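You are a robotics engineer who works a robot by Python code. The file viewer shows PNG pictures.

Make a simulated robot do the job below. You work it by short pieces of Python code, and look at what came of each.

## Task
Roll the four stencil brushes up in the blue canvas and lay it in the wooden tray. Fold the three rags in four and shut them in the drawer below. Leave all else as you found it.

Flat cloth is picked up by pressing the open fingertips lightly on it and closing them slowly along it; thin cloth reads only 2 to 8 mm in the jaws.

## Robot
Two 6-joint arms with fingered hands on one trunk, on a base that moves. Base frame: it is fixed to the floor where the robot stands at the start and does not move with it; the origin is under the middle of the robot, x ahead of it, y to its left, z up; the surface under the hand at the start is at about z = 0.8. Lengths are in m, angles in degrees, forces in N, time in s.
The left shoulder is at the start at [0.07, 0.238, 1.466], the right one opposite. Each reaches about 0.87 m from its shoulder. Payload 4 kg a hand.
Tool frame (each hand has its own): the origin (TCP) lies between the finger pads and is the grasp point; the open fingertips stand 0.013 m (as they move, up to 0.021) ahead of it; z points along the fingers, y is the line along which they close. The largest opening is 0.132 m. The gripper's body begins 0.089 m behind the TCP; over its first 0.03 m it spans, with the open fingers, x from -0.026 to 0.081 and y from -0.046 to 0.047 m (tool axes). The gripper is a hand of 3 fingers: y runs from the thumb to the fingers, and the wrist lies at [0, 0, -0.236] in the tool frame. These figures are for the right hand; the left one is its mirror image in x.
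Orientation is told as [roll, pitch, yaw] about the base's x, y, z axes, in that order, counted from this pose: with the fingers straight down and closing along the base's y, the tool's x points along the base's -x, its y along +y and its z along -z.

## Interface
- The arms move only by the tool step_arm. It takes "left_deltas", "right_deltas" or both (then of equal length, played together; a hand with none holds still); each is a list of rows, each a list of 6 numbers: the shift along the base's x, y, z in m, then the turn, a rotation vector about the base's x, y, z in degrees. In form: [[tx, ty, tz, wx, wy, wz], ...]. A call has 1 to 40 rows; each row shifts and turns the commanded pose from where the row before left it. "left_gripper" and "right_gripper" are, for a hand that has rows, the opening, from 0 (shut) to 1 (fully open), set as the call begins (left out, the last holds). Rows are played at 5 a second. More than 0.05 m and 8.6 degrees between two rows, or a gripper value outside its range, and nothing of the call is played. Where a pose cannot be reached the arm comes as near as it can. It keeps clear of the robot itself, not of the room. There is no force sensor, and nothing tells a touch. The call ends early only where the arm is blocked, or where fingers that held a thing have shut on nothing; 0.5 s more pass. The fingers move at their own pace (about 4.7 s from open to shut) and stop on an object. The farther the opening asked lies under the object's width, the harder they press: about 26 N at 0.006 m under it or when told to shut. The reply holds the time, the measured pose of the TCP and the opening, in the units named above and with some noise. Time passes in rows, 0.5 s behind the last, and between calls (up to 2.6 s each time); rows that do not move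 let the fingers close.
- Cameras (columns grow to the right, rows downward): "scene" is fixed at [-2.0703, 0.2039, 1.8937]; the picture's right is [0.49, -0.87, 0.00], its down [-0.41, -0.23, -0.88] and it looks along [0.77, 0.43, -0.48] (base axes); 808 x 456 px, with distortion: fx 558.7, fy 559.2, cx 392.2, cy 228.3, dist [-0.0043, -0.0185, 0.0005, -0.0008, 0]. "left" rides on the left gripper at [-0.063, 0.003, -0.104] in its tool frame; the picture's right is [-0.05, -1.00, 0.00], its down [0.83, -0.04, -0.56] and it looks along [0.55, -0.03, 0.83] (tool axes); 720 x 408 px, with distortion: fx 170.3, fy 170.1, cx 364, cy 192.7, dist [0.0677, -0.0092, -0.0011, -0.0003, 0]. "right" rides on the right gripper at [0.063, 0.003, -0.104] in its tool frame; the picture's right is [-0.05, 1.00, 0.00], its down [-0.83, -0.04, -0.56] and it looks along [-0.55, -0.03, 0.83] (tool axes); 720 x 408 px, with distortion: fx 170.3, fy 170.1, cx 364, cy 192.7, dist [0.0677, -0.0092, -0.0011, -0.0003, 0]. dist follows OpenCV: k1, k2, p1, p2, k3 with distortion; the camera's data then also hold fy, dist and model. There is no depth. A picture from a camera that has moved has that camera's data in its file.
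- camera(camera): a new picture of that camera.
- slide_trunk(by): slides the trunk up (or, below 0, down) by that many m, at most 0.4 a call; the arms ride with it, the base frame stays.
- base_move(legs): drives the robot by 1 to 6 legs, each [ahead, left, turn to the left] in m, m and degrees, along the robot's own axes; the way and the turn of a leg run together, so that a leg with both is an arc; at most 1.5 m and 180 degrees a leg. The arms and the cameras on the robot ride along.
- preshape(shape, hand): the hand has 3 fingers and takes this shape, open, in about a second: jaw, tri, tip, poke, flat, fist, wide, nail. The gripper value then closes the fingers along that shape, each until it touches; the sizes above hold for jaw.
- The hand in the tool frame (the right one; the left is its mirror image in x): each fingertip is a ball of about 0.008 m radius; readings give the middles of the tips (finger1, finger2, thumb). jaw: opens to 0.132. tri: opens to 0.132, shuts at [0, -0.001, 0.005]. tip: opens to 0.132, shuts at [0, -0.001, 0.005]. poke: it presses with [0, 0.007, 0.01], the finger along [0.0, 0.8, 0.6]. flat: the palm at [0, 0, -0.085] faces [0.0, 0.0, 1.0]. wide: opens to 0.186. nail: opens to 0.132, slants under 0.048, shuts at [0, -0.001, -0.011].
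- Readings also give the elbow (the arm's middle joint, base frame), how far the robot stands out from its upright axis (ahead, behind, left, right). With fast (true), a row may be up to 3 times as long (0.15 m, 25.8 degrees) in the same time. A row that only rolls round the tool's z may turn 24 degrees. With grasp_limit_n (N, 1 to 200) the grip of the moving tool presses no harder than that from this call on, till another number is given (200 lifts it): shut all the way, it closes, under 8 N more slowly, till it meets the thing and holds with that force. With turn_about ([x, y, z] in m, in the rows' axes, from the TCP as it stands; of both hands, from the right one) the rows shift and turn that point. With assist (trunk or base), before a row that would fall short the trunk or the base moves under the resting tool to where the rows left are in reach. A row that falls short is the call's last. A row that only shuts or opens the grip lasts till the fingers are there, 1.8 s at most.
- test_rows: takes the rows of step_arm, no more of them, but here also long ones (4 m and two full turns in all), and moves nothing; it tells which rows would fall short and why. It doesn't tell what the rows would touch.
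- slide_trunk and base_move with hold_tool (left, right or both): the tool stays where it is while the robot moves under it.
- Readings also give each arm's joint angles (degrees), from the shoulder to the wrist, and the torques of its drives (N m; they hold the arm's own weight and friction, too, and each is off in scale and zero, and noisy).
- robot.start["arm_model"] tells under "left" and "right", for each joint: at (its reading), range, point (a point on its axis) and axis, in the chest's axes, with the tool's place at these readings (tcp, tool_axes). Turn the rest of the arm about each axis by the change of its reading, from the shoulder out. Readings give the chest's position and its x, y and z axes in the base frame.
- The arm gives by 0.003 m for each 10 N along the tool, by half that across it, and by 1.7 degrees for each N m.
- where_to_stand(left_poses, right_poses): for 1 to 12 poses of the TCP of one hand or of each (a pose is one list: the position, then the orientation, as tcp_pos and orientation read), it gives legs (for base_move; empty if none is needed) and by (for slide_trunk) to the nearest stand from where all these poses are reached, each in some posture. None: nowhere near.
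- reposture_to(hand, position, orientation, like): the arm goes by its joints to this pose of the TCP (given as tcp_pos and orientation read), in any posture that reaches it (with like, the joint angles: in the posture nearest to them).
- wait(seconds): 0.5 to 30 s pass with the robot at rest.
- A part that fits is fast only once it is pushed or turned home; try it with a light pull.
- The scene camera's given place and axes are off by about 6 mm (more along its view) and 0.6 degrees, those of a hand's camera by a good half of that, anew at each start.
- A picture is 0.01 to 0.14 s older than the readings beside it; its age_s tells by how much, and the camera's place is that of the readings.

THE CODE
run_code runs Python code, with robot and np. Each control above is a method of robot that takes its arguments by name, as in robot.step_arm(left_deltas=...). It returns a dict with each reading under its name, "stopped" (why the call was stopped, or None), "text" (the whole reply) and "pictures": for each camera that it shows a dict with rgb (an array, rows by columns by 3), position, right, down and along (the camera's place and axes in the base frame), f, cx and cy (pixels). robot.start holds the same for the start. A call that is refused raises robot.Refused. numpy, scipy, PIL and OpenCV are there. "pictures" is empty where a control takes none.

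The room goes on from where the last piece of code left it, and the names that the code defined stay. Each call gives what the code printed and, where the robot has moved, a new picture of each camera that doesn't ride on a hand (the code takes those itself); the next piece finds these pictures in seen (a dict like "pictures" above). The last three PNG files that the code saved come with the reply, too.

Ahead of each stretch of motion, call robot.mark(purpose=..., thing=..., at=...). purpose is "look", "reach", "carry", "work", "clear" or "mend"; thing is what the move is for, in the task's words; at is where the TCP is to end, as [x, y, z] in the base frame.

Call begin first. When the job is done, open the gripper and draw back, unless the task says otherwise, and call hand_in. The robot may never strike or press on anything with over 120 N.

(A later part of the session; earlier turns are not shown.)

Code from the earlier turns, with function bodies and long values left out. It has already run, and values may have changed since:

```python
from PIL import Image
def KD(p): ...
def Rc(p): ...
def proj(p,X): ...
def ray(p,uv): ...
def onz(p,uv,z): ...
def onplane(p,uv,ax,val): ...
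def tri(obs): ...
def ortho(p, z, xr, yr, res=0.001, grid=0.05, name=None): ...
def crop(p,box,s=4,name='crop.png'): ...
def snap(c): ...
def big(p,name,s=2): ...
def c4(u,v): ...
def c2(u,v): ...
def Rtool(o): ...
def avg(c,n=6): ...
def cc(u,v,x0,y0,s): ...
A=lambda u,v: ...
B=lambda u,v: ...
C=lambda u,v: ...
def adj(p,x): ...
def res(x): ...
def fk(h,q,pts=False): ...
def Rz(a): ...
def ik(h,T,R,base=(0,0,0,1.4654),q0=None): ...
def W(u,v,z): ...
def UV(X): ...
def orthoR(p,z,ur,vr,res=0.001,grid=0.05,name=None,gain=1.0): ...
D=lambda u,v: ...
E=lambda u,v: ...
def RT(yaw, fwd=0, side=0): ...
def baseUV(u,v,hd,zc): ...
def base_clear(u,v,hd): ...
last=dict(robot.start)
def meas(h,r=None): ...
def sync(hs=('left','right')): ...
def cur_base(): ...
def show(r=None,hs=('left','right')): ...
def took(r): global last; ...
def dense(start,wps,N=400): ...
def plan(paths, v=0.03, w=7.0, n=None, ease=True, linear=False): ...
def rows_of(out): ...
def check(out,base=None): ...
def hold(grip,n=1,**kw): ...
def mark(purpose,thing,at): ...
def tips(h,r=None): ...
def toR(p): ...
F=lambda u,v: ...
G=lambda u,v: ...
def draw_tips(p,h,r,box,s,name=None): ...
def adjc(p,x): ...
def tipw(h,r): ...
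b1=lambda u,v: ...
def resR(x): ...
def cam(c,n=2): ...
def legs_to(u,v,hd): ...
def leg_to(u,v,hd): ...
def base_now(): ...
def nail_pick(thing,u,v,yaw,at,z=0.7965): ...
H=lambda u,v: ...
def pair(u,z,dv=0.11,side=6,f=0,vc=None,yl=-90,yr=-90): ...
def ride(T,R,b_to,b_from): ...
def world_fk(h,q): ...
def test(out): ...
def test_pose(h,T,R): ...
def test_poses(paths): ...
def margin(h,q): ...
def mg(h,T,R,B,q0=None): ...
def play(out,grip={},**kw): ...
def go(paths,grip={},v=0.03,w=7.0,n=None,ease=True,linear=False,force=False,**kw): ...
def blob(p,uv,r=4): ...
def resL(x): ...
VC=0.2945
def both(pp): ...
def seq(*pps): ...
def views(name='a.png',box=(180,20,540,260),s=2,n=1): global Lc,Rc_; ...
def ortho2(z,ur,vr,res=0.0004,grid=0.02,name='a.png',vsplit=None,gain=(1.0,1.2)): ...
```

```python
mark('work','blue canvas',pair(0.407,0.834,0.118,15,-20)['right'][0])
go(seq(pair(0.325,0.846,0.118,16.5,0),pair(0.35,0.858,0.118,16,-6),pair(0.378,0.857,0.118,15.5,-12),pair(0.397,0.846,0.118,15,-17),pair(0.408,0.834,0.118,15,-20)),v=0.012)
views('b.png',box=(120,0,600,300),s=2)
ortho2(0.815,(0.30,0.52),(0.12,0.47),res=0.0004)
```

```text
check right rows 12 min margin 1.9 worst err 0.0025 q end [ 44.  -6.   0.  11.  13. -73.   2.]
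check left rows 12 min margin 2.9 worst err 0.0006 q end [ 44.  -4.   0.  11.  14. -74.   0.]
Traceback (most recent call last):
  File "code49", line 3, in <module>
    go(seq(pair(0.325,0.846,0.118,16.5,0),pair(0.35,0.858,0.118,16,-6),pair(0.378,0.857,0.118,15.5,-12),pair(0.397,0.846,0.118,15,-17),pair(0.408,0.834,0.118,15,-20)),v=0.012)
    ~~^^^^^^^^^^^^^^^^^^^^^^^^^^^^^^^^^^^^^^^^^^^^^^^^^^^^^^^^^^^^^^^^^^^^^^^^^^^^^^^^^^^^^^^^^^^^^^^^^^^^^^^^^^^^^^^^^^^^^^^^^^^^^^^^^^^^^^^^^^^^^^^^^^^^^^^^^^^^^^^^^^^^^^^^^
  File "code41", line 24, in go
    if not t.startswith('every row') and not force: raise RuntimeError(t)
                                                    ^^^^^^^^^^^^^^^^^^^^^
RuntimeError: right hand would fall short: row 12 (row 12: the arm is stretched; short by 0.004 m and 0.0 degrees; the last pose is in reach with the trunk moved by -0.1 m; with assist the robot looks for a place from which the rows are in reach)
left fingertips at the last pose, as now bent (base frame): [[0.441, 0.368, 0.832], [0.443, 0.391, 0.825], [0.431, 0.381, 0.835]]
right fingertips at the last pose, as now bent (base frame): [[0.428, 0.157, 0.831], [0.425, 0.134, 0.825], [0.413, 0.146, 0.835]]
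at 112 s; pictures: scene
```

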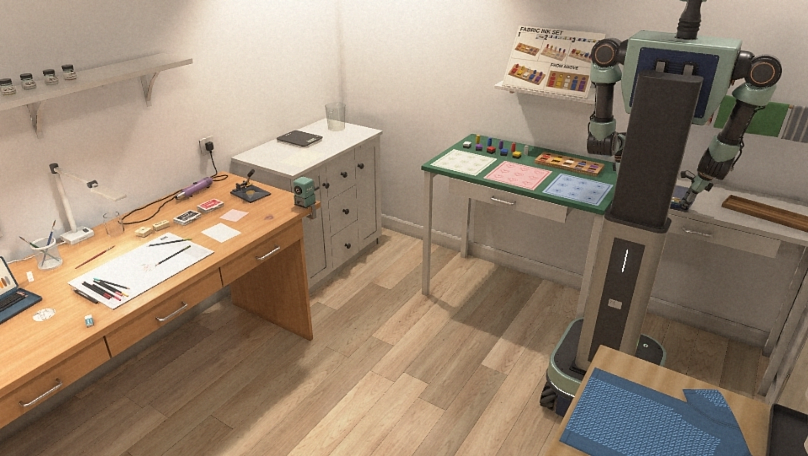

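```python
go(seq(pair(0.325,0.846,0.118,16.5,0),pair(0.35,0.858,0.118,16,-4),pair(0.378,0.857,0.118,15.5,-8),pair(0.397,0.846,0.118,15,-11),pair(0.408,0.834,0.118,15,-13)),v=0.012)
views('b.png',box=(120,0,600,300),s=2)
ortho2(0.815,(0.30,0.52),(0.12,0.47),res=0.0004)
```

```text
check right rows 12 min margin 1.9 worst err 0.0000 q end [ 28.  -7.   0.  41.  10. -81.   3.]
check left rows 12 min margin 2.9 worst err 0.0000 q end [ 27.  -5.   0.  42.  12. -82.   2.]
t 115.2 stopped None base [-0.0464, 0.2895, -4.5] chest z 1.4654
right uvz [0.408  0.1762 0.8344] err mm [ 0.  -0.3  0.4] rot err [-0.  -0.1  0.2] w 0.0059 q [27.7, -7.1, 0.0, 41.2, 9.5, -80.9, 2.7] tq [13.68, -1.31, -0.21, 5.96, 0.17, -0.15, 0.02]
left uvz [0.4082 0.412  0.834 ] err mm [ 0.2 -0.5 -0. ] rot err [ 0.1 -0.  -0. ] w 0.0031 q [26.8, -4.6, 0.0, 43.1, 11.5, -82.2, 1.6] tq [13.35, -0.61, 0.35, 4.7, 0.34, -0.18, 0.05]
at 115 s; pictures: scene, b.png, a.png
```

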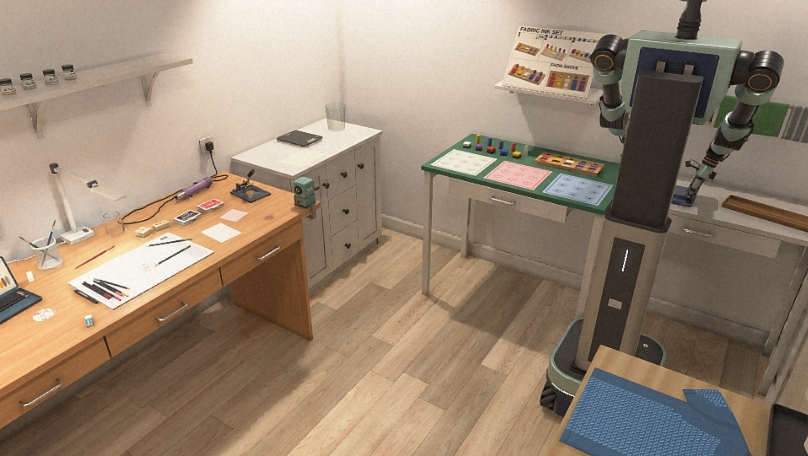

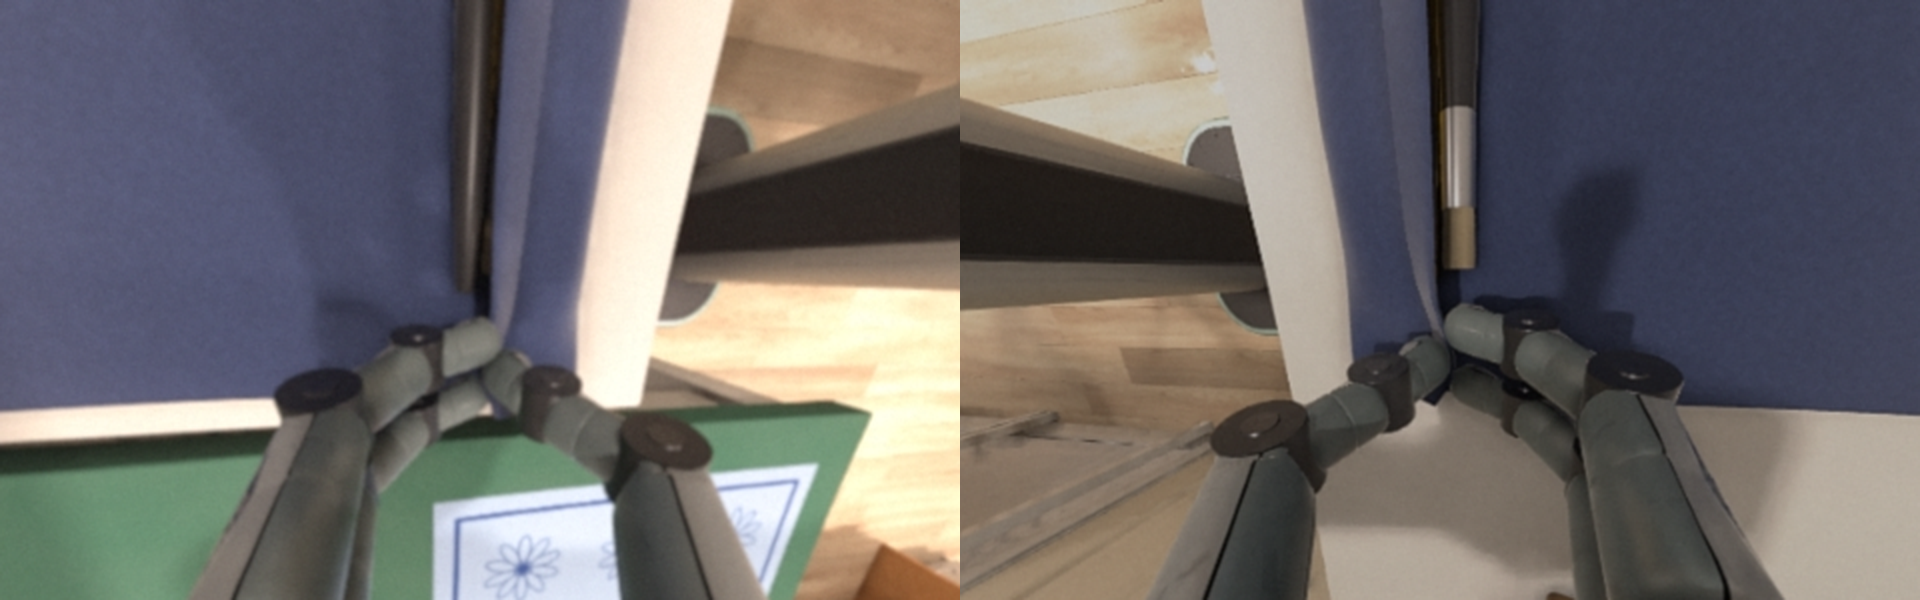

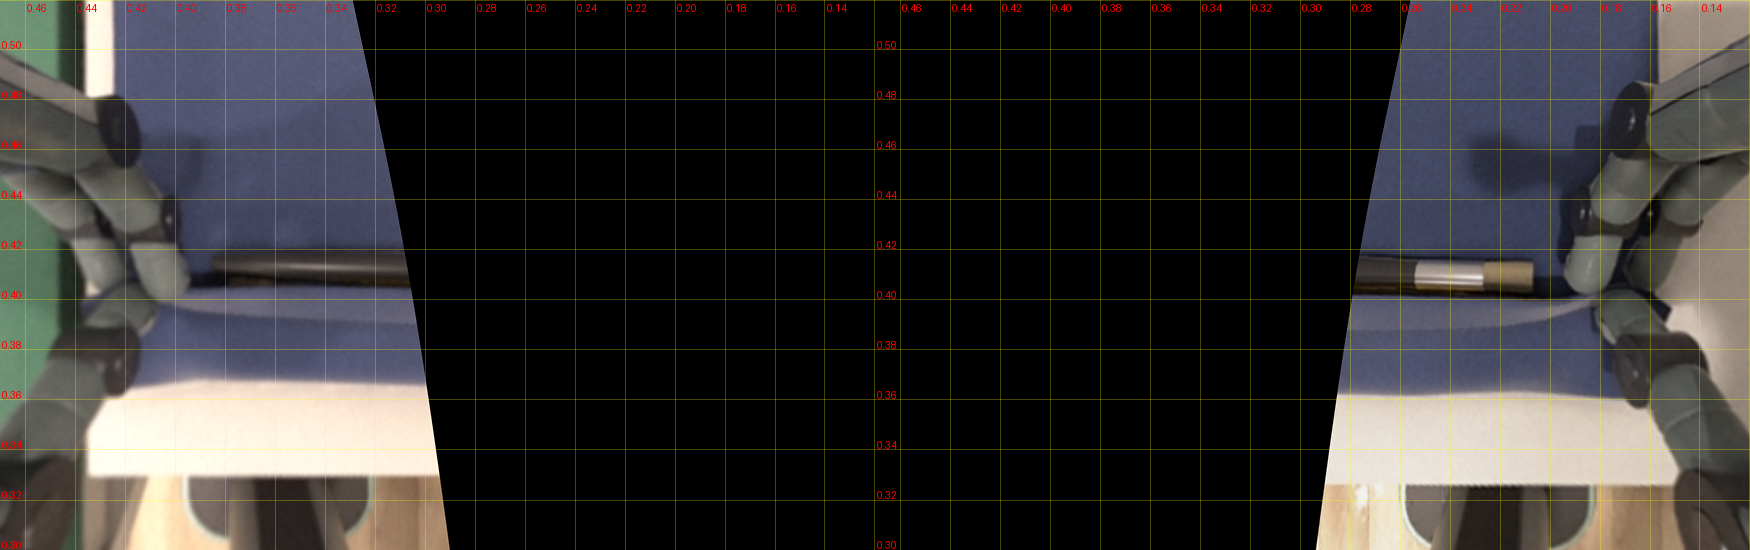

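```python
go(both(pair(0.426,0.826,0.118,15,-8)),v=0.007,ease=False)
views('c.png',box=(120,0,600,300),s=2)
mark('clear','blue canvas',pair(0.43,0.85,0.118,15,-4)['right'][0])
go(both(pair(0.430,0.828,0.118,15,-7)),grip={'left':0.025,'right':0.025},n=5,ease=False)
go(both(pair(0.44,0.86,0.118,15,-3)),v=0.012)
views('b.png',box=(120,0,600,300),s=2)
ortho2(0.815,(0.30,0.52),(0.12,0.47),res=0.0004)
```

```text
check right rows 3 min margin 8.0 worst err 0.0000 q end [ 28.  -7.   0.  39.  10. -75.   1.]
check left rows 3 min margin 7.2 worst err 0.0000 q end [ 27.  -5.   0.  41.  12. -76.   0.]
t 116.3 stopped None base [-0.0464, 0.2895, -4.5] chest z 1.4654
right uvz [0.4266 0.1766 0.8261] err mm [0.6 0.1 0.1] rot err [ 0.  -0.1  0.3] w 0.0062 q [28.2, -7.1, 0.0, 39.5, 9.6, -74.9, 1.2] tq [13.97, -1.92, -0.21, 5.71, 0.11, -0.22, 0.06]
left uvz [0.4262 0.4119 0.8262] err mm [ 0.2 -0.6  0.2] rot err [-0.2  0.  -0. ] w 0.0031 q [27.0, -4.5, 0.0, 41.9, 11.9, -76.4, -0.1] tq [12.76, -1.44, 0.35, 5.07, 0.21, -0.16, 0.12]
check right rows 5 min margin 7.9 worst err 0.0000 q end [ 28.  -7.   0.  40.  10. -75.   1.]
check left rows 5 min margin 7.1 worst err 0.0000 q end [ 27.  -5.   0.  42.  11. -76.   0.]
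t 118.2 stopped None base [-0.0464, 0.2895, -4.5] chest z 1.4653
right uvz [0.4302 0.1759 0.8282] err mm [ 0.2 -0.6  0.2] rot err [-0.2  0.3  0.2] w 0.0232 q [28.1, -7.1, 0.0, 40.2, 9.3, -74.8, 1.3] tq [13.87, -2.16, -0.21, 5.92, 0.22, -0.19, 0.04]
left uvz [0.4301 0.4122 0.8282] err mm [ 0.1 -0.3  0.2] rot err [-0.   0.1  0. ] w 0.0244 q [26.6, -4.5, 0.0, 43.1, 11.6, -76.2, -0.1] tq [12.94, -1.03, 0.37, 4.62, 0.33, -0.15, 0.09]
check right rows 5 min margin 5.0 worst err 0.0001 q end [ 22.  -8.   0.  55.   8. -80.   2.]
check left rows 5 min margin 4.8 worst err 0.0000 q end [ 22.  -5.   0.  57.  10. -81.   1.]
t 119.7 stopped None base [-0.0464, 0.2895, -4.5] chest z 1.4654
right uvz [0.4405 0.176  0.8601] err mm [ 0.5 -0.5  0.1] rot err [0.  0.1 0.2] w 0.0232 q [22.7, -7.8, 0.0, 55.1, 8.1, -80.2, 1.6] tq [13.65, -1.63, -0.18, 5.83, 0.31, 0.0, 0.02]
left uvz [0.4391 0.4126 0.8601] err mm [-0.9  0.1  0.1] rot err [0.2 0.2 0. ] w 0.0244 q [21.6, -5.1, 0.0, 57.2, 10.3, -81.5, 0.9] tq [12.82, -1.56, 0.31, 4.95, 0.35, -0.06, 0.08]
at 120 s; pictures: scene, c.png, b.png, a.png
```

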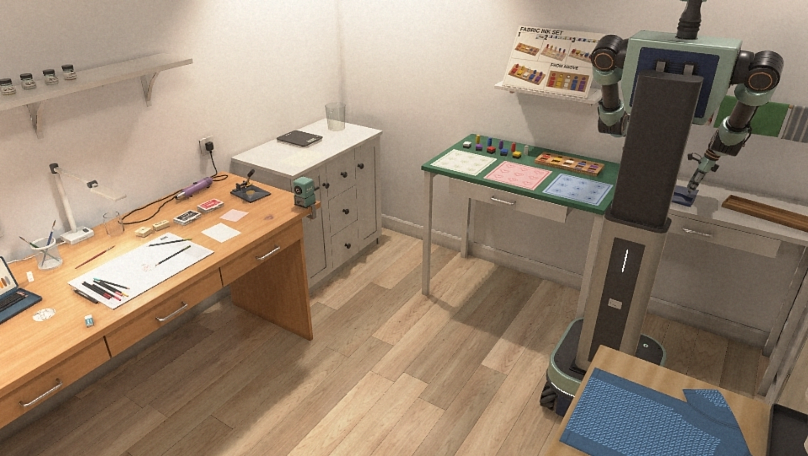

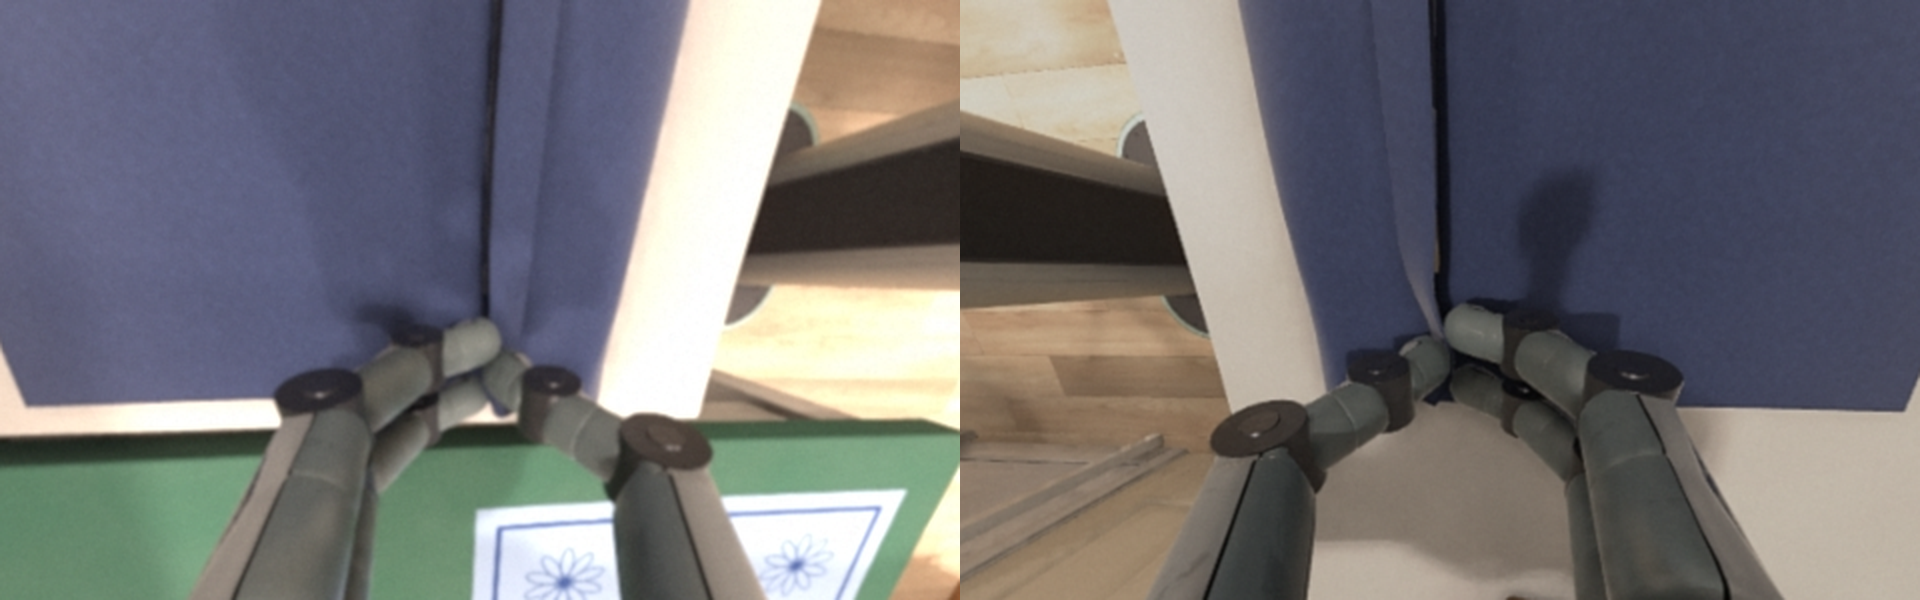

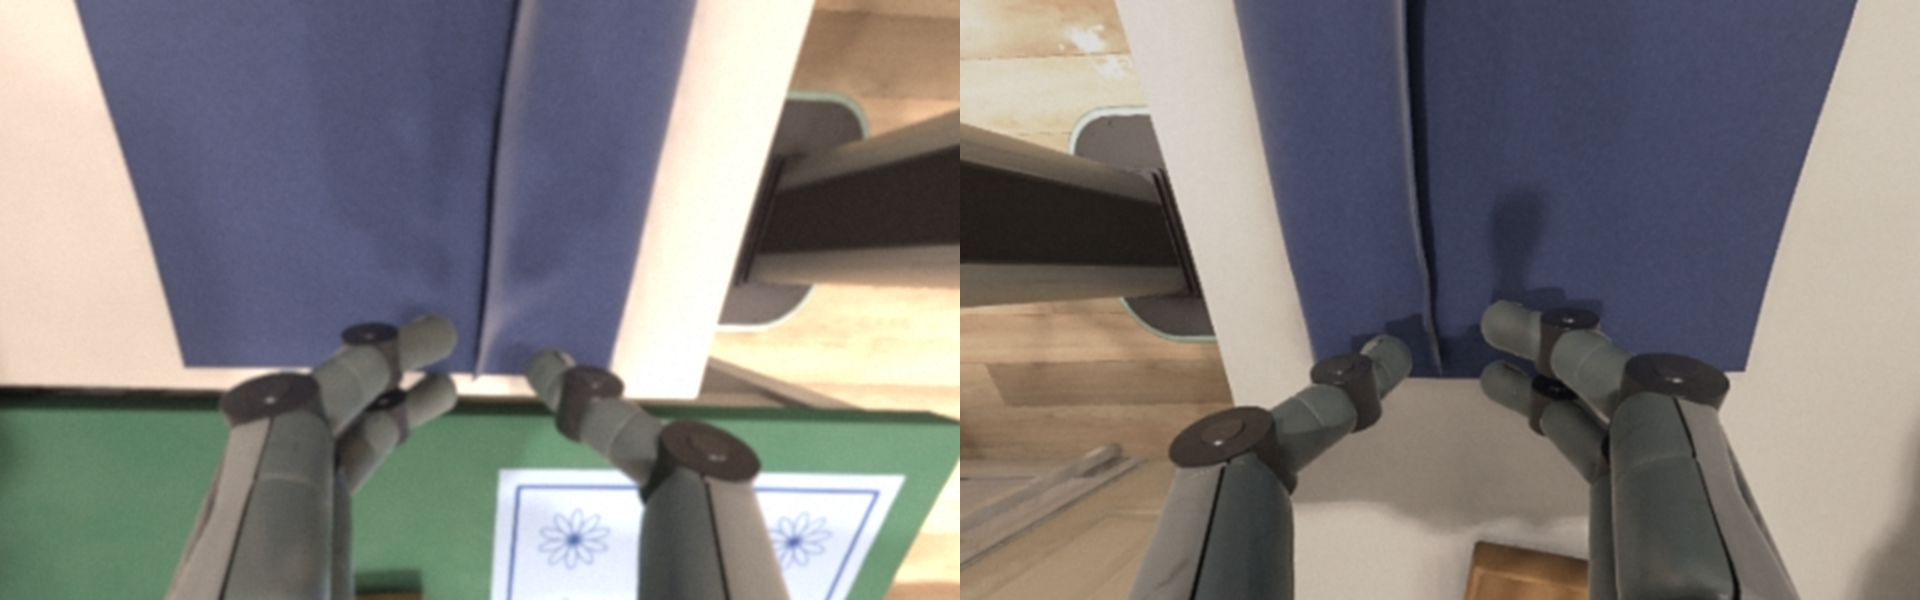

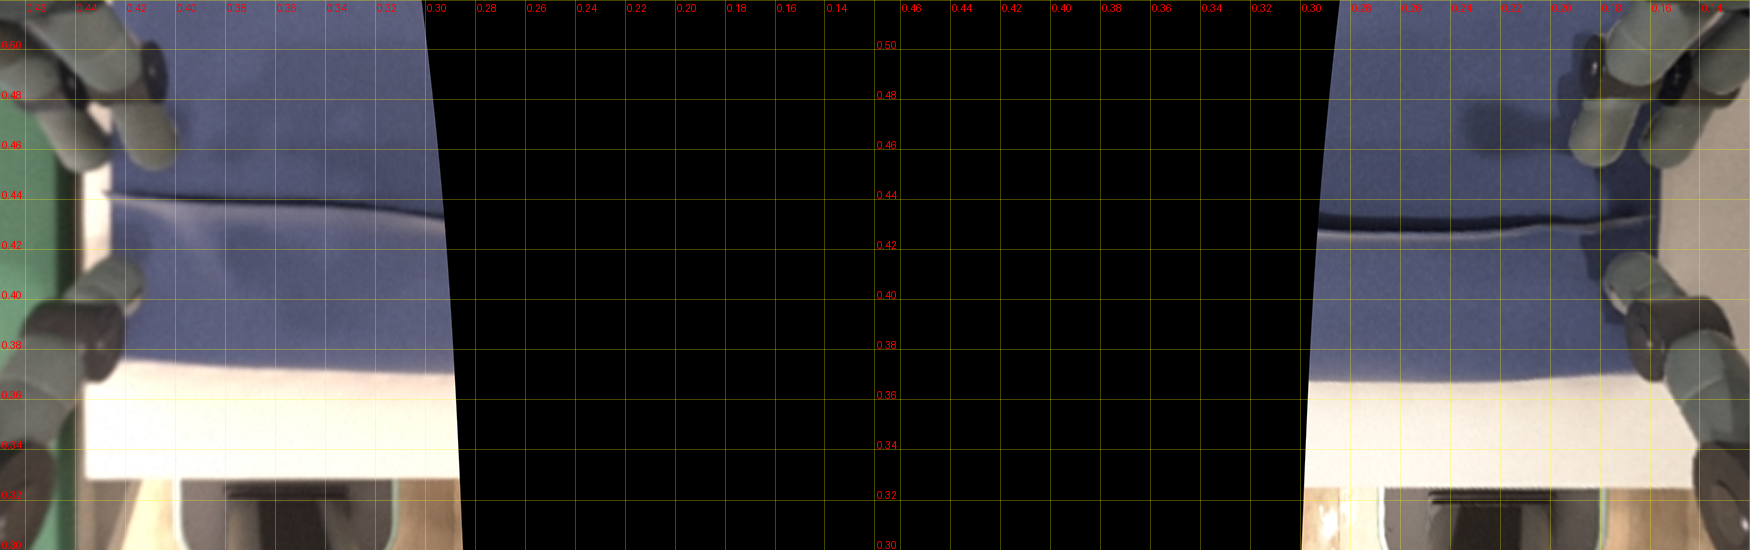

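```python
Lc=cam('left',4); Rc_=cam('right',4); S1=cam('scene',8)
def enh(p,box,s,name=None,lo=20,hi=170):
    q=dict(p); q['rgb']=np.clip((p['rgb'].astype(float)-lo)*255/(hi-lo),0,255).astype(np.uint8); return crop(q,box,s,name)
enh(Lc,(300,0,500,220),5,'a.png',30,190); enh(Rc_,(220,0,420,220),5,'b.png',20,140); enh(S1,(660,160,730,225),14,'c.png',20,190)
```

```text
at 120 s; pictures: a.png, b.png, c.png
```

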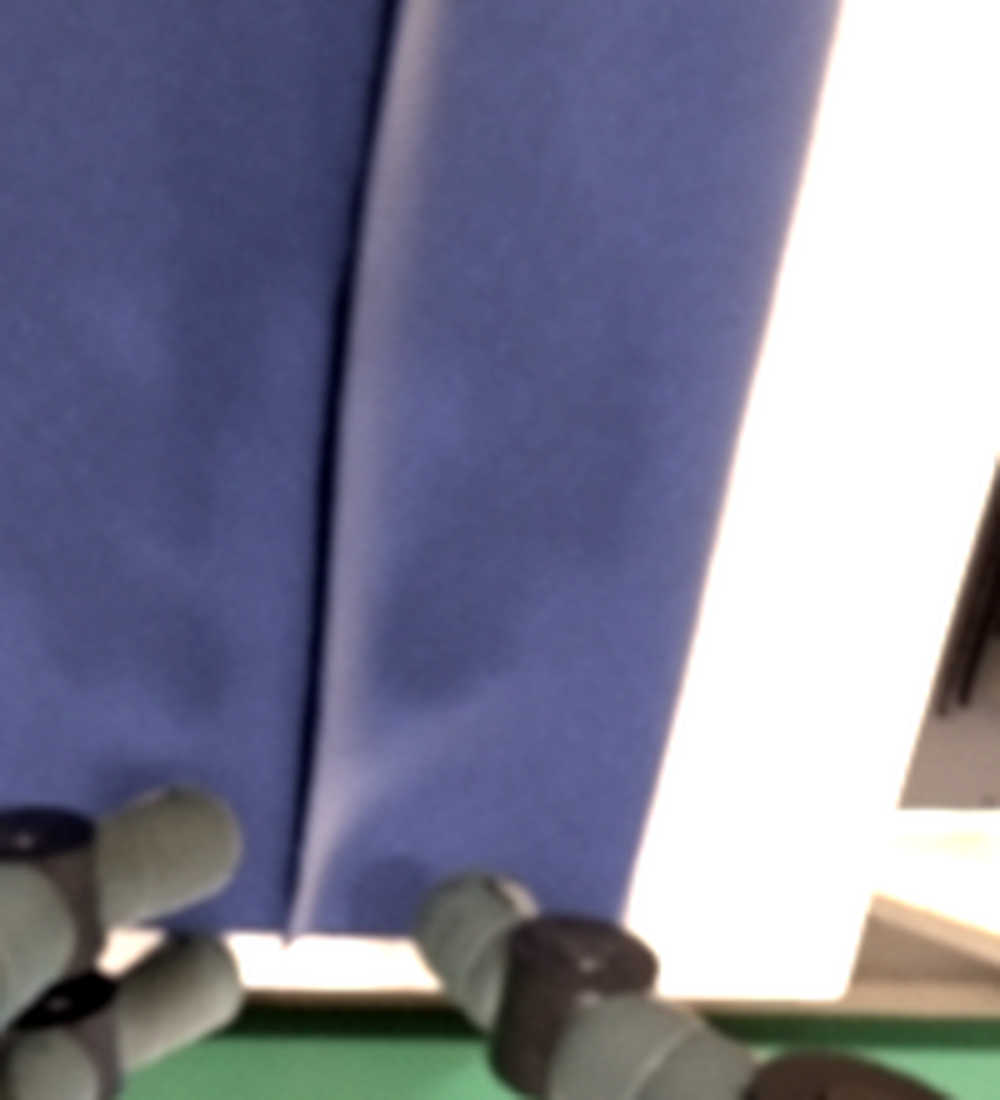

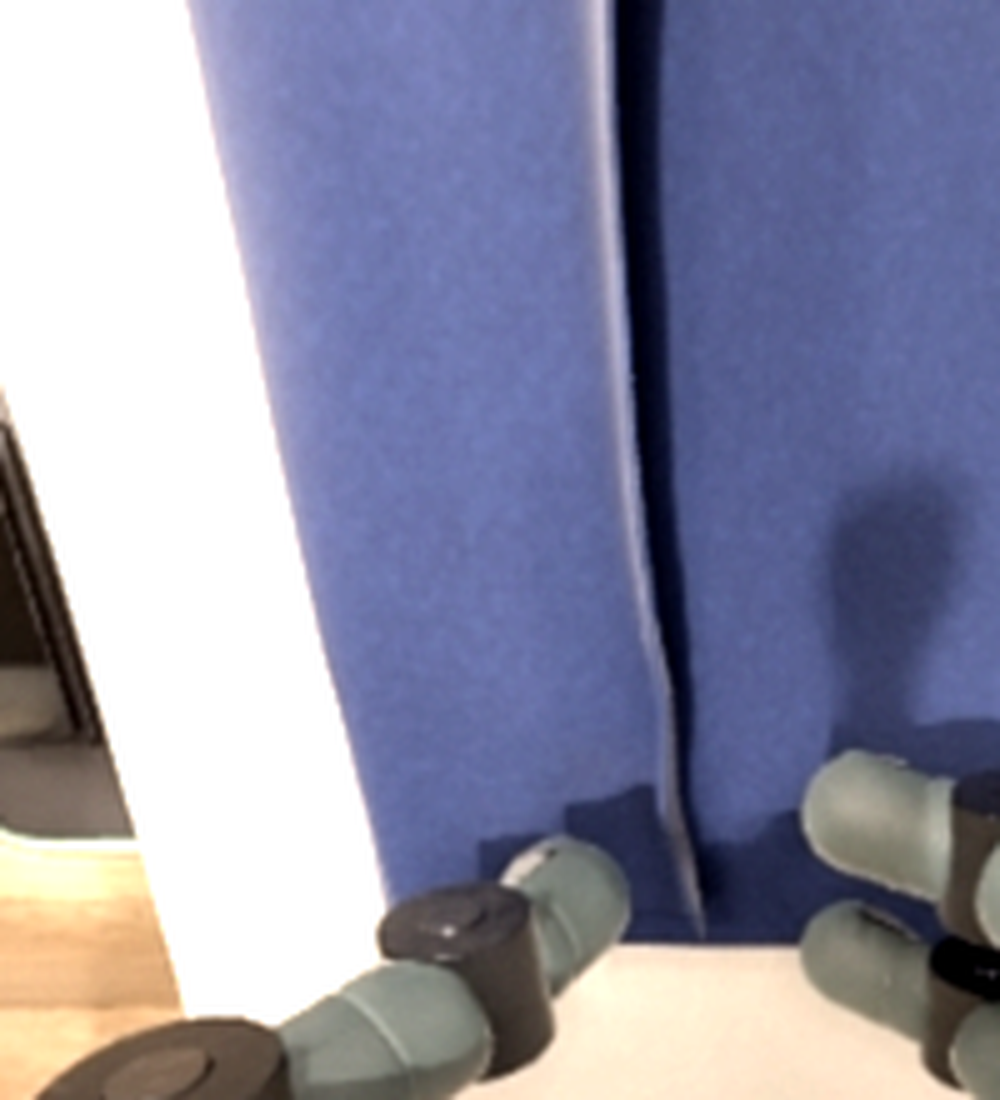

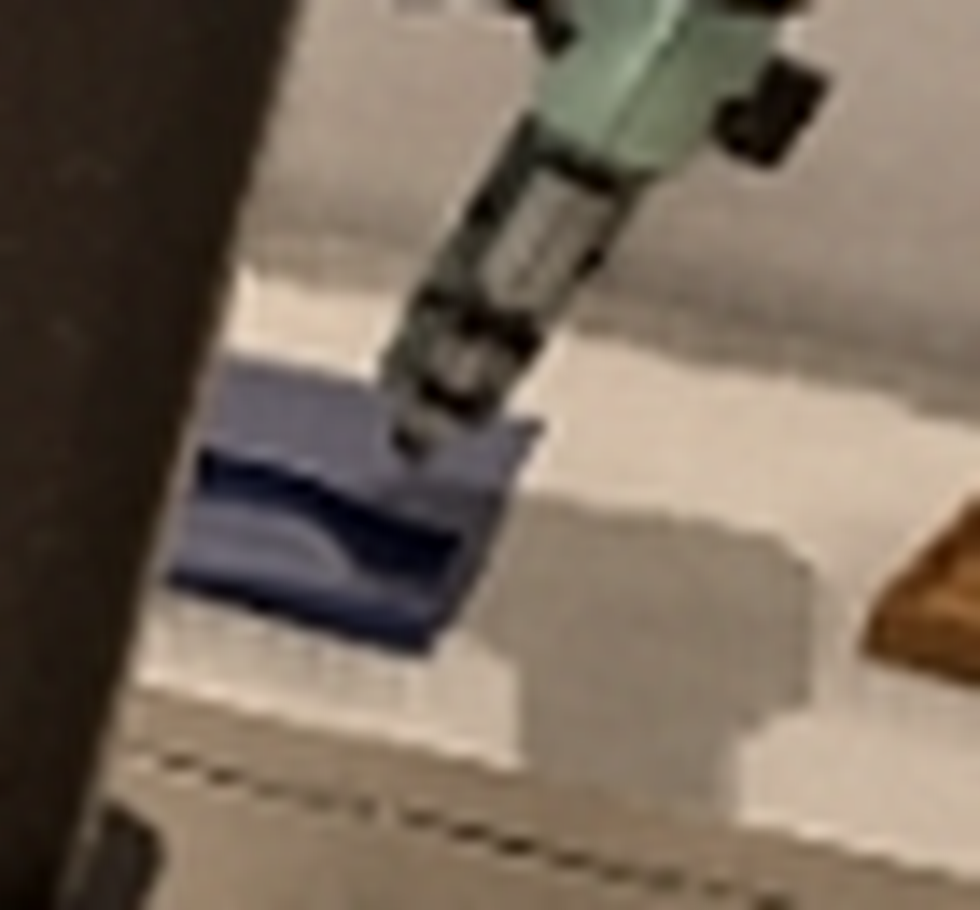

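```python
def tip_local(h,which,w):
    sx=1 if h=='right' else -1   # camera side
    return {'outer':np.array([-0.012*sx,w/2+0.008,0.005]),'inner':np.array([0.012*sx,w/2+0.008,0.005]),'thumb':np.array([0,-w/2-0.009,0.004])}[which]
def pair_tip(which,w,u,z,dv,side,f=0,vc=None):
    vc=VC if vc is None else vc; o={}
    for h,sg in (('right',-1),('left',1)):
        R=RT(-90,f,-sg*side); o[h]=(W(u,vc+sg*dv,z)-R@tip_local(h,which,w),R)
    return o
w=0.055
pp=[pair_tip('outer',w,0.425,0.858,0.085,24),pair_tip('outer',w,0.404,0.836,0.058,30),pair_tip('outer',w,0.408,0.8305,0.056,30),pair_tip('outer',w,0.421,0.829,0.056,30),pair_tip('outer',w,0.431,0.822,0.056,30),pair_tip('outer',w,0.4325,0.8145,0.056,30)]
out=plan(seq(*pp),v=0.009); check(out); print(test(out))
```

```text
check right rows 19 min margin 1.4 worst err 0.0001 q end [ 15.  -9.   0.  54.  23. -70.  -6.]
check left rows 19 min margin 1.9 worst err 0.0001 q end [ 14.  -7.   0.  56.  25. -71.  -7.]
every row is in reach
left fingertips at the last pose, as now bent (base frame): [[0.441, 0.298, 0.827], [0.442, 0.318, 0.815], [0.4, 0.312, 0.822]]
right fingertips at the last pose, as now bent (base frame): [[0.436, 0.227, 0.827], [0.434, 0.206, 0.815], [0.394, 0.22, 0.821]]
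at 120 s; pictures: scene
```

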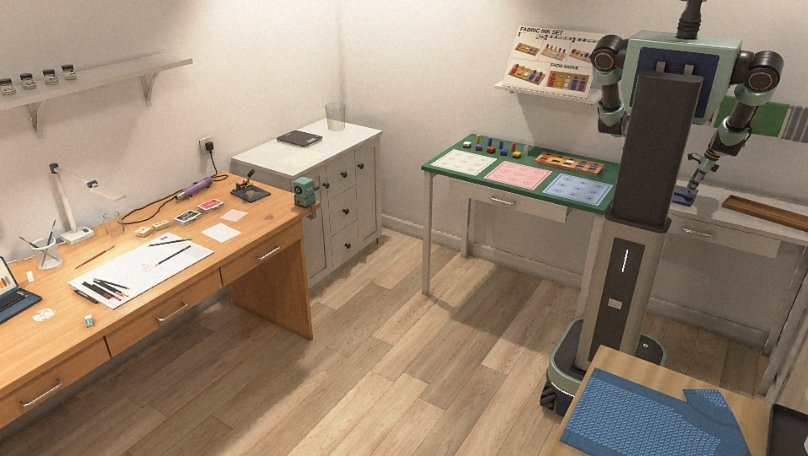

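```python
mark('work','blue canvas',pp[-1]['right'][0])
go(seq(*pp[:2]),grip={'left':w,'right':w},v=0.015,w=5)
views('c.png',box=(120,0,600,300),s=2)
go(seq(*pp[2:]),v=0.007)
for h in ('left','right'): print(tips(h))
views('b.png',box=(120,0,600,300),s=2)
ortho2(0.815,(0.30,0.52),(0.12,0.47),res=0.0004)
```

```text
check right rows 10 min margin 1.6 worst err 0.0001 q end [  7. -10.   0.  69.  21. -76.  -4.]
check left rows 10 min margin 2.2 worst err 0.0001 q end [  6.  -7.   0.  70.  23. -77.  -4.]
t 122.2 stopped None base [-0.0464, 0.2895, -4.5] chest z 1.4654
right uvz [0.369  0.244  0.8469] err mm [ 0.5 -0.4  0.6] rot err [-0.1  0.2 -0. ] w 0.0543 q [7.3, -10.2, 0.0, 68.6, 20.4, -76.3, -3.8] tq [9.59, -2.62, -0.11, 6.28, 0.45, -0.09, 0.03]
left uvz [0.3679 0.3447 0.8473] err mm [-0.6  0.   1. ] rot err [ 0.3 -0.1 -0.2] w 0.0543 q [6.3, -7.2, 0.0, 70.6, 23.1, -77.4, -4.4] tq [8.99, -2.12, 0.34, 5.26, 0.48, -0.11, 0.1]
check right rows 8 min margin 1.7 worst err 0.0001 q end [ 15.  -9.   0.  54.  23. -70.  -6.]
check left rows 8 min margin 2.1 worst err 0.0001 q end [ 14.  -7.   0.  56.  25. -71.  -7.]
t 124.1 stopped None base [-0.0464, 0.2895, -4.5] chest z 1.4654
right uvz [0.3973 0.2458 0.8251] err mm [ 0.3 -0.6  0.3] rot err [-0.1  0.1 -0.1] w 0.0543 q [15.3, -9.2, 0.0, 54.0, 22.5, -69.7, -5.7] tq [10.38, -3.31, -0.2, 5.87, 0.36, -0.05, 0.02]
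left uvz [0.3963 0.3424 0.826 ] err mm [-0.7 -0.2  1.2] rot err [ 0.2 -0.2 -0.1] w 0.0543 q [14.0, -6.6, 0.0, 56.7, 24.8, -71.3, -6.6] tq [9.82, -1.49, 0.32, 4.59, 0.41, -0.14, 0.08]
[[0.4304 0.3306 0.8278]
 [0.4322 0.3502 0.8155]
 [0.3602 0.3402 0.8224]]
[[0.4331 0.2585 0.8263]
 [0.4333 0.238  0.8148]
 [0.3601 0.2483 0.8205]]
at 124 s; pictures: scene, c.png, b.png, a.png
```

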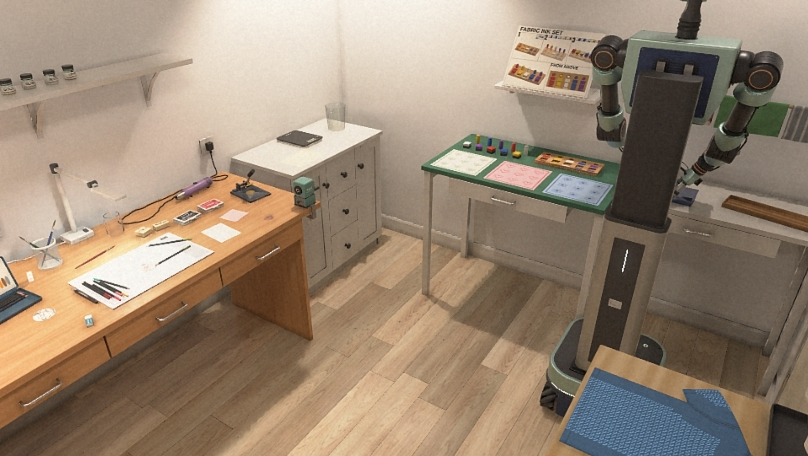

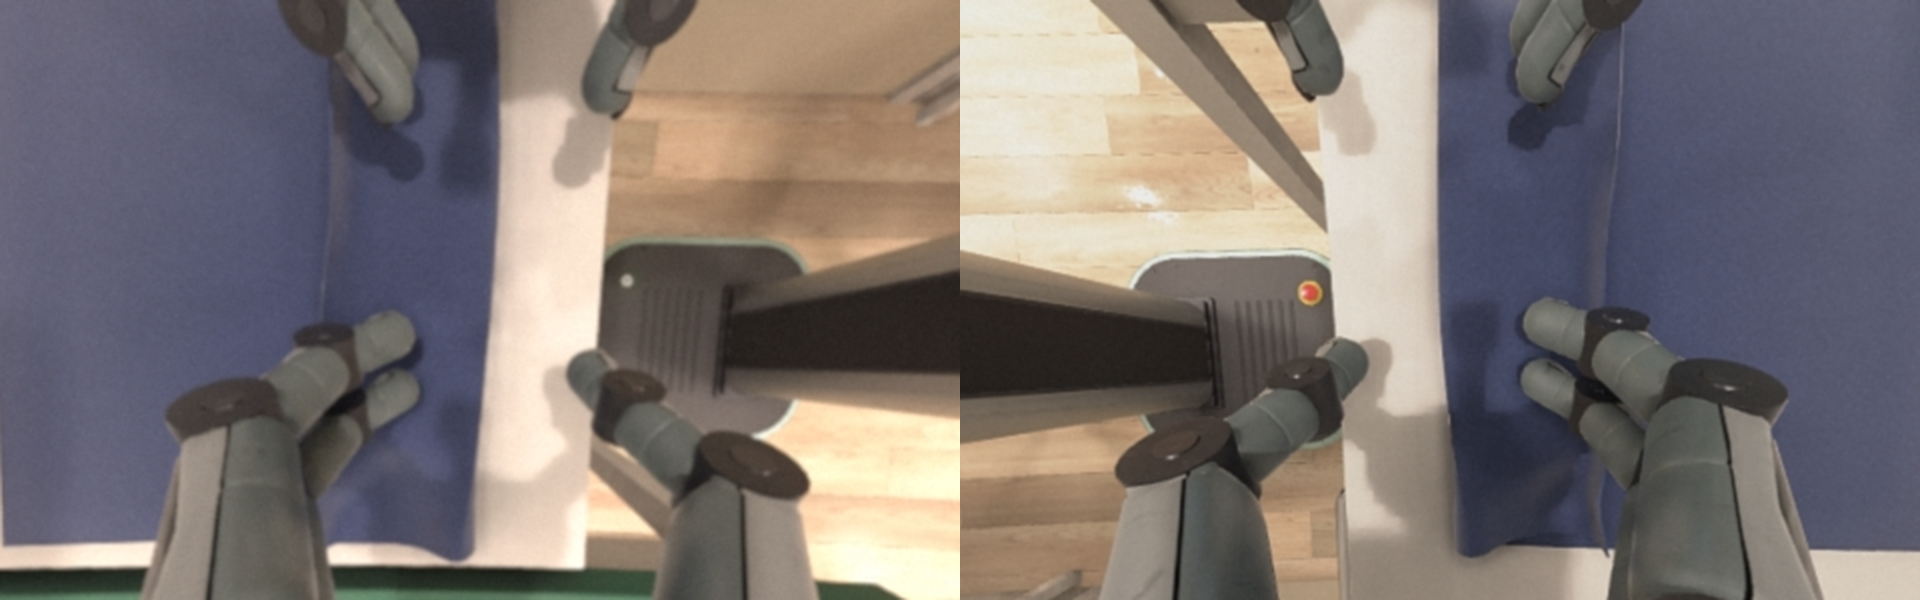

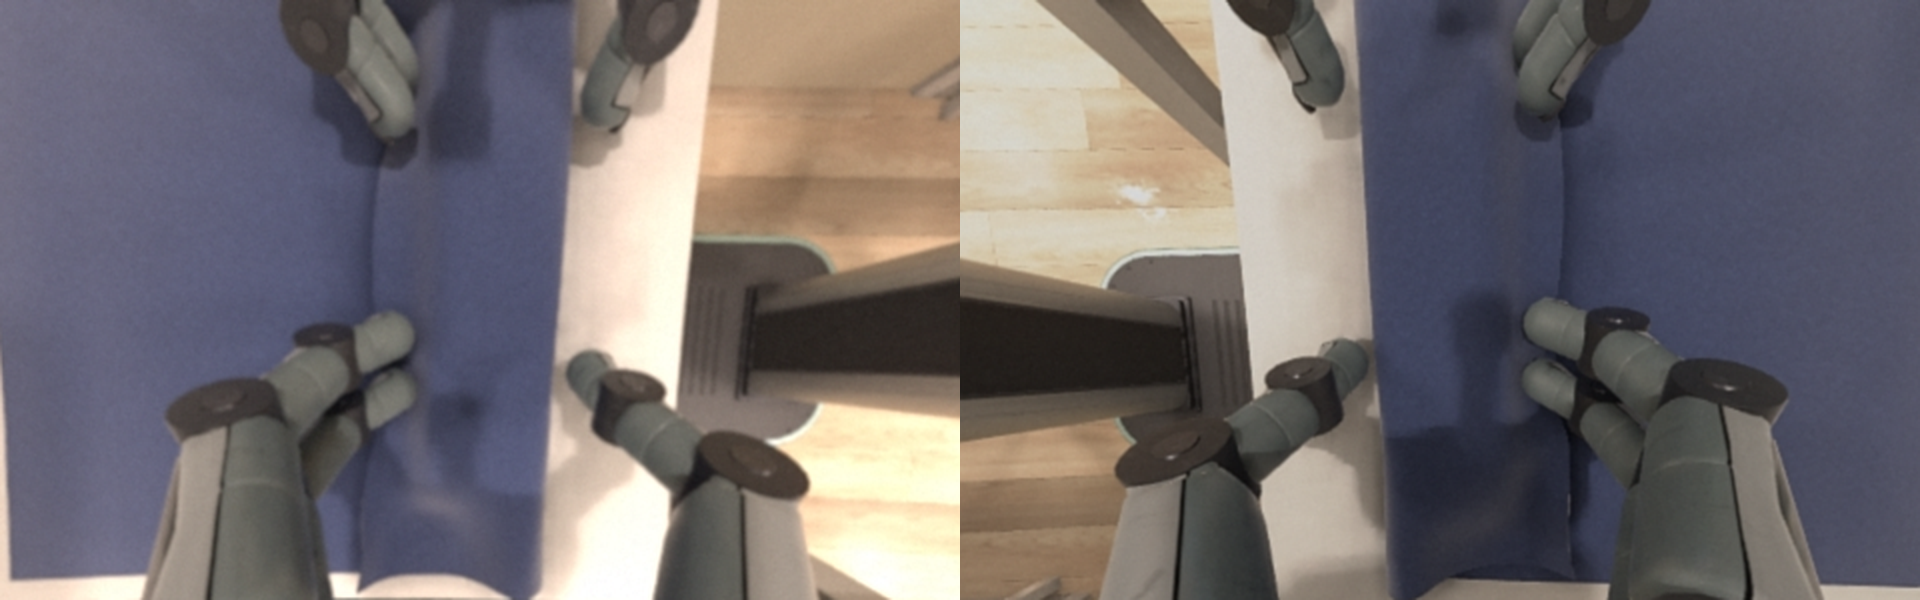

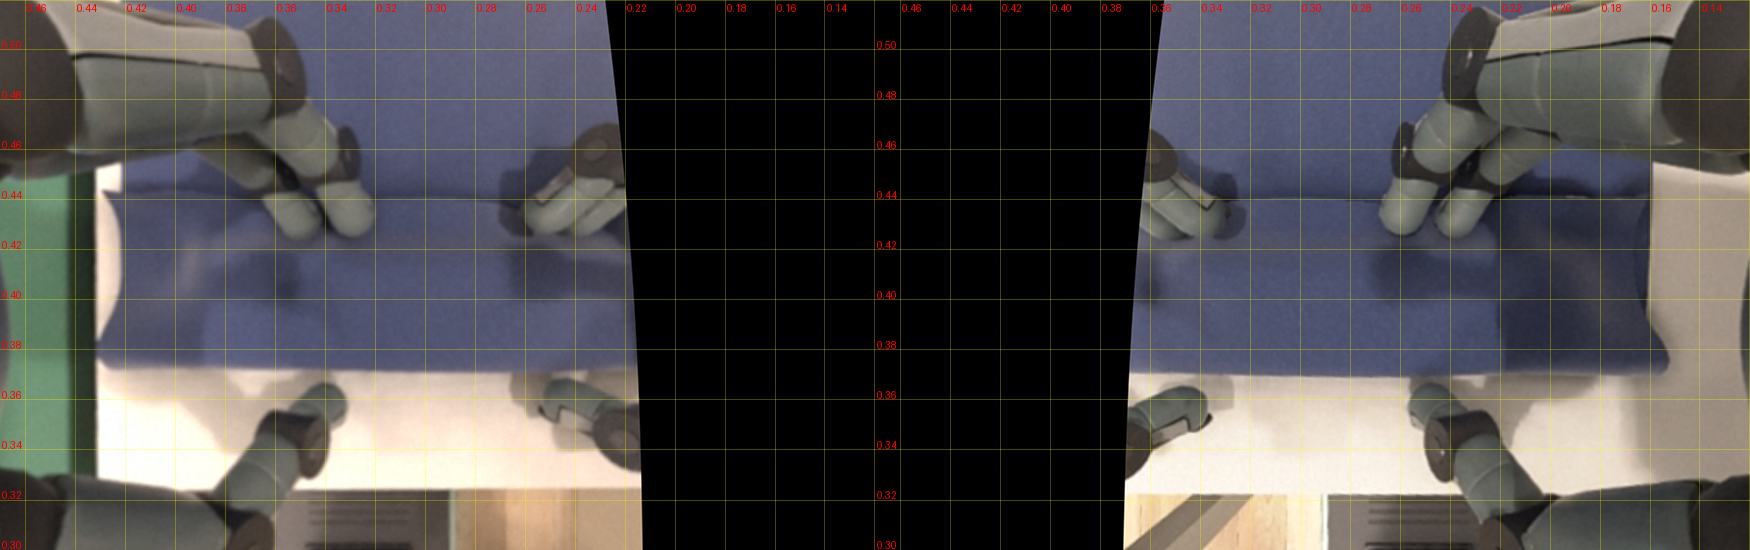

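```python
def pair_2tips(w,uf,zf,zt,dv,side,vc=None):
    # outer finger at (uf,zf), thumb at height zt
    lo,hi=-40,60
    for i in range(30):
        f=(lo+hi)/2; o=pair_tip('outer',w,uf,zf,dv,side,f,vc); T,R=o['right']
        if (T+R@tip_local('right','thumb',w))[2]>zt: lo=f
        else: hi=f
    T,R=o['right']; print('f %.1f thumb'%f,UV(T+R@tip_local('right','thumb',w)))
    return o
p1=pair_2tips(0.055,0.4325,0.8137,0.8125,0.056,30)
p2=pair_2tips(0.034,0.4125,0.8137,0.8135,0.056,30)
go(both(p1),n=3,ease=False)
go(both(p2),grip={'left':0.034,'right':0.034},n=5,ease=False,grasp_limit_n=12)
for h in ('left','right'): print(tips(h))
views('b.png',box=(120,0,600,300),s=2)
ortho2(0.815,(0.30,0.52),(0.12,0.47),res=0.0004)
```

```text
f 6.4 thumb [0.3602 0.2484 0.8125]
f 7.9 thumb [0.361  0.2484 0.8135]
check right rows 3 min margin 2.4 worst err 0.0000 q end [ 10.  -9.   0.  59.  23. -65. -10.]
check left rows 3 min margin 2.6 worst err 0.0000 q end [ 10.  -7.   0.  60.  26. -66. -10.]
t 126.0 stopped None base [-0.0464, 0.2895, -4.5] chest z 1.4654
right uvz [0.396  0.2455 0.8207] err mm [-0.1 -0.9  0.7] rot err [-0.1 -0.   0. ] w 0.0543 q [10.4, -9.5, 0.0, 59.4, 22.7, -64.8, -9.6] tq [9.77, -3.5, -0.14, 5.73, 0.44, -0.06, 0.03]
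left uvz [0.3962 0.3415 0.8202] err mm [ 0.1 -1.1  0.2] rot err [ 0.2 -0.2 -0.1] w 0.0546 q [9.7, -6.9, 0.0, 60.8, 25.3, -65.9, -10.5] tq [8.5, -2.52, 0.32, 5.04, 0.43, -0.15, 0.11]
check right rows 5 min margin 2.0 worst err 0.0000 q end [  7. -10.   0.  63.  23. -64. -11.]
check left rows 5 min margin 2.3 worst err 0.0000 q end [  7.  -7.   0.  64.  25. -65. -11.]
t 127.6 stopped None base [-0.0464, 0.2895, -4.5] chest z 1.4654
right uvz [0.3891 0.2463 0.8252] err mm [ 2.8 -0.1  4.7] rot err [ 0.2 -0.8 -0.3] w 0.0336 q [7.2, -9.9, 0.0, 63.8, 22.6, -64.2, -10.4] tq [5.44, -1.03, -0.1, 2.68, -0.37, -0.67, 0.14]
left uvz [0.3877 0.342  0.8241] err mm [ 1.4 -0.6  3.6] rot err [-0.1 -0.5 -0.1] w 0.0395 q [6.7, -7.0, 0.0, 65.0, 25.4, -65.6, -11.2] tq [4.94, -1.03, 0.29, 2.11, -0.22, -0.61, 0.21]
[[0.4109 0.3296 0.83  ]
 [0.422  0.3495 0.8182]
 [0.365  0.3404 0.8178]]
[[0.4054 0.2589 0.8309]
 [0.4227 0.2385 0.8187]
 [0.3692 0.2474 0.8198]]
at 128 s; pictures: scene, b.png, a.png
```

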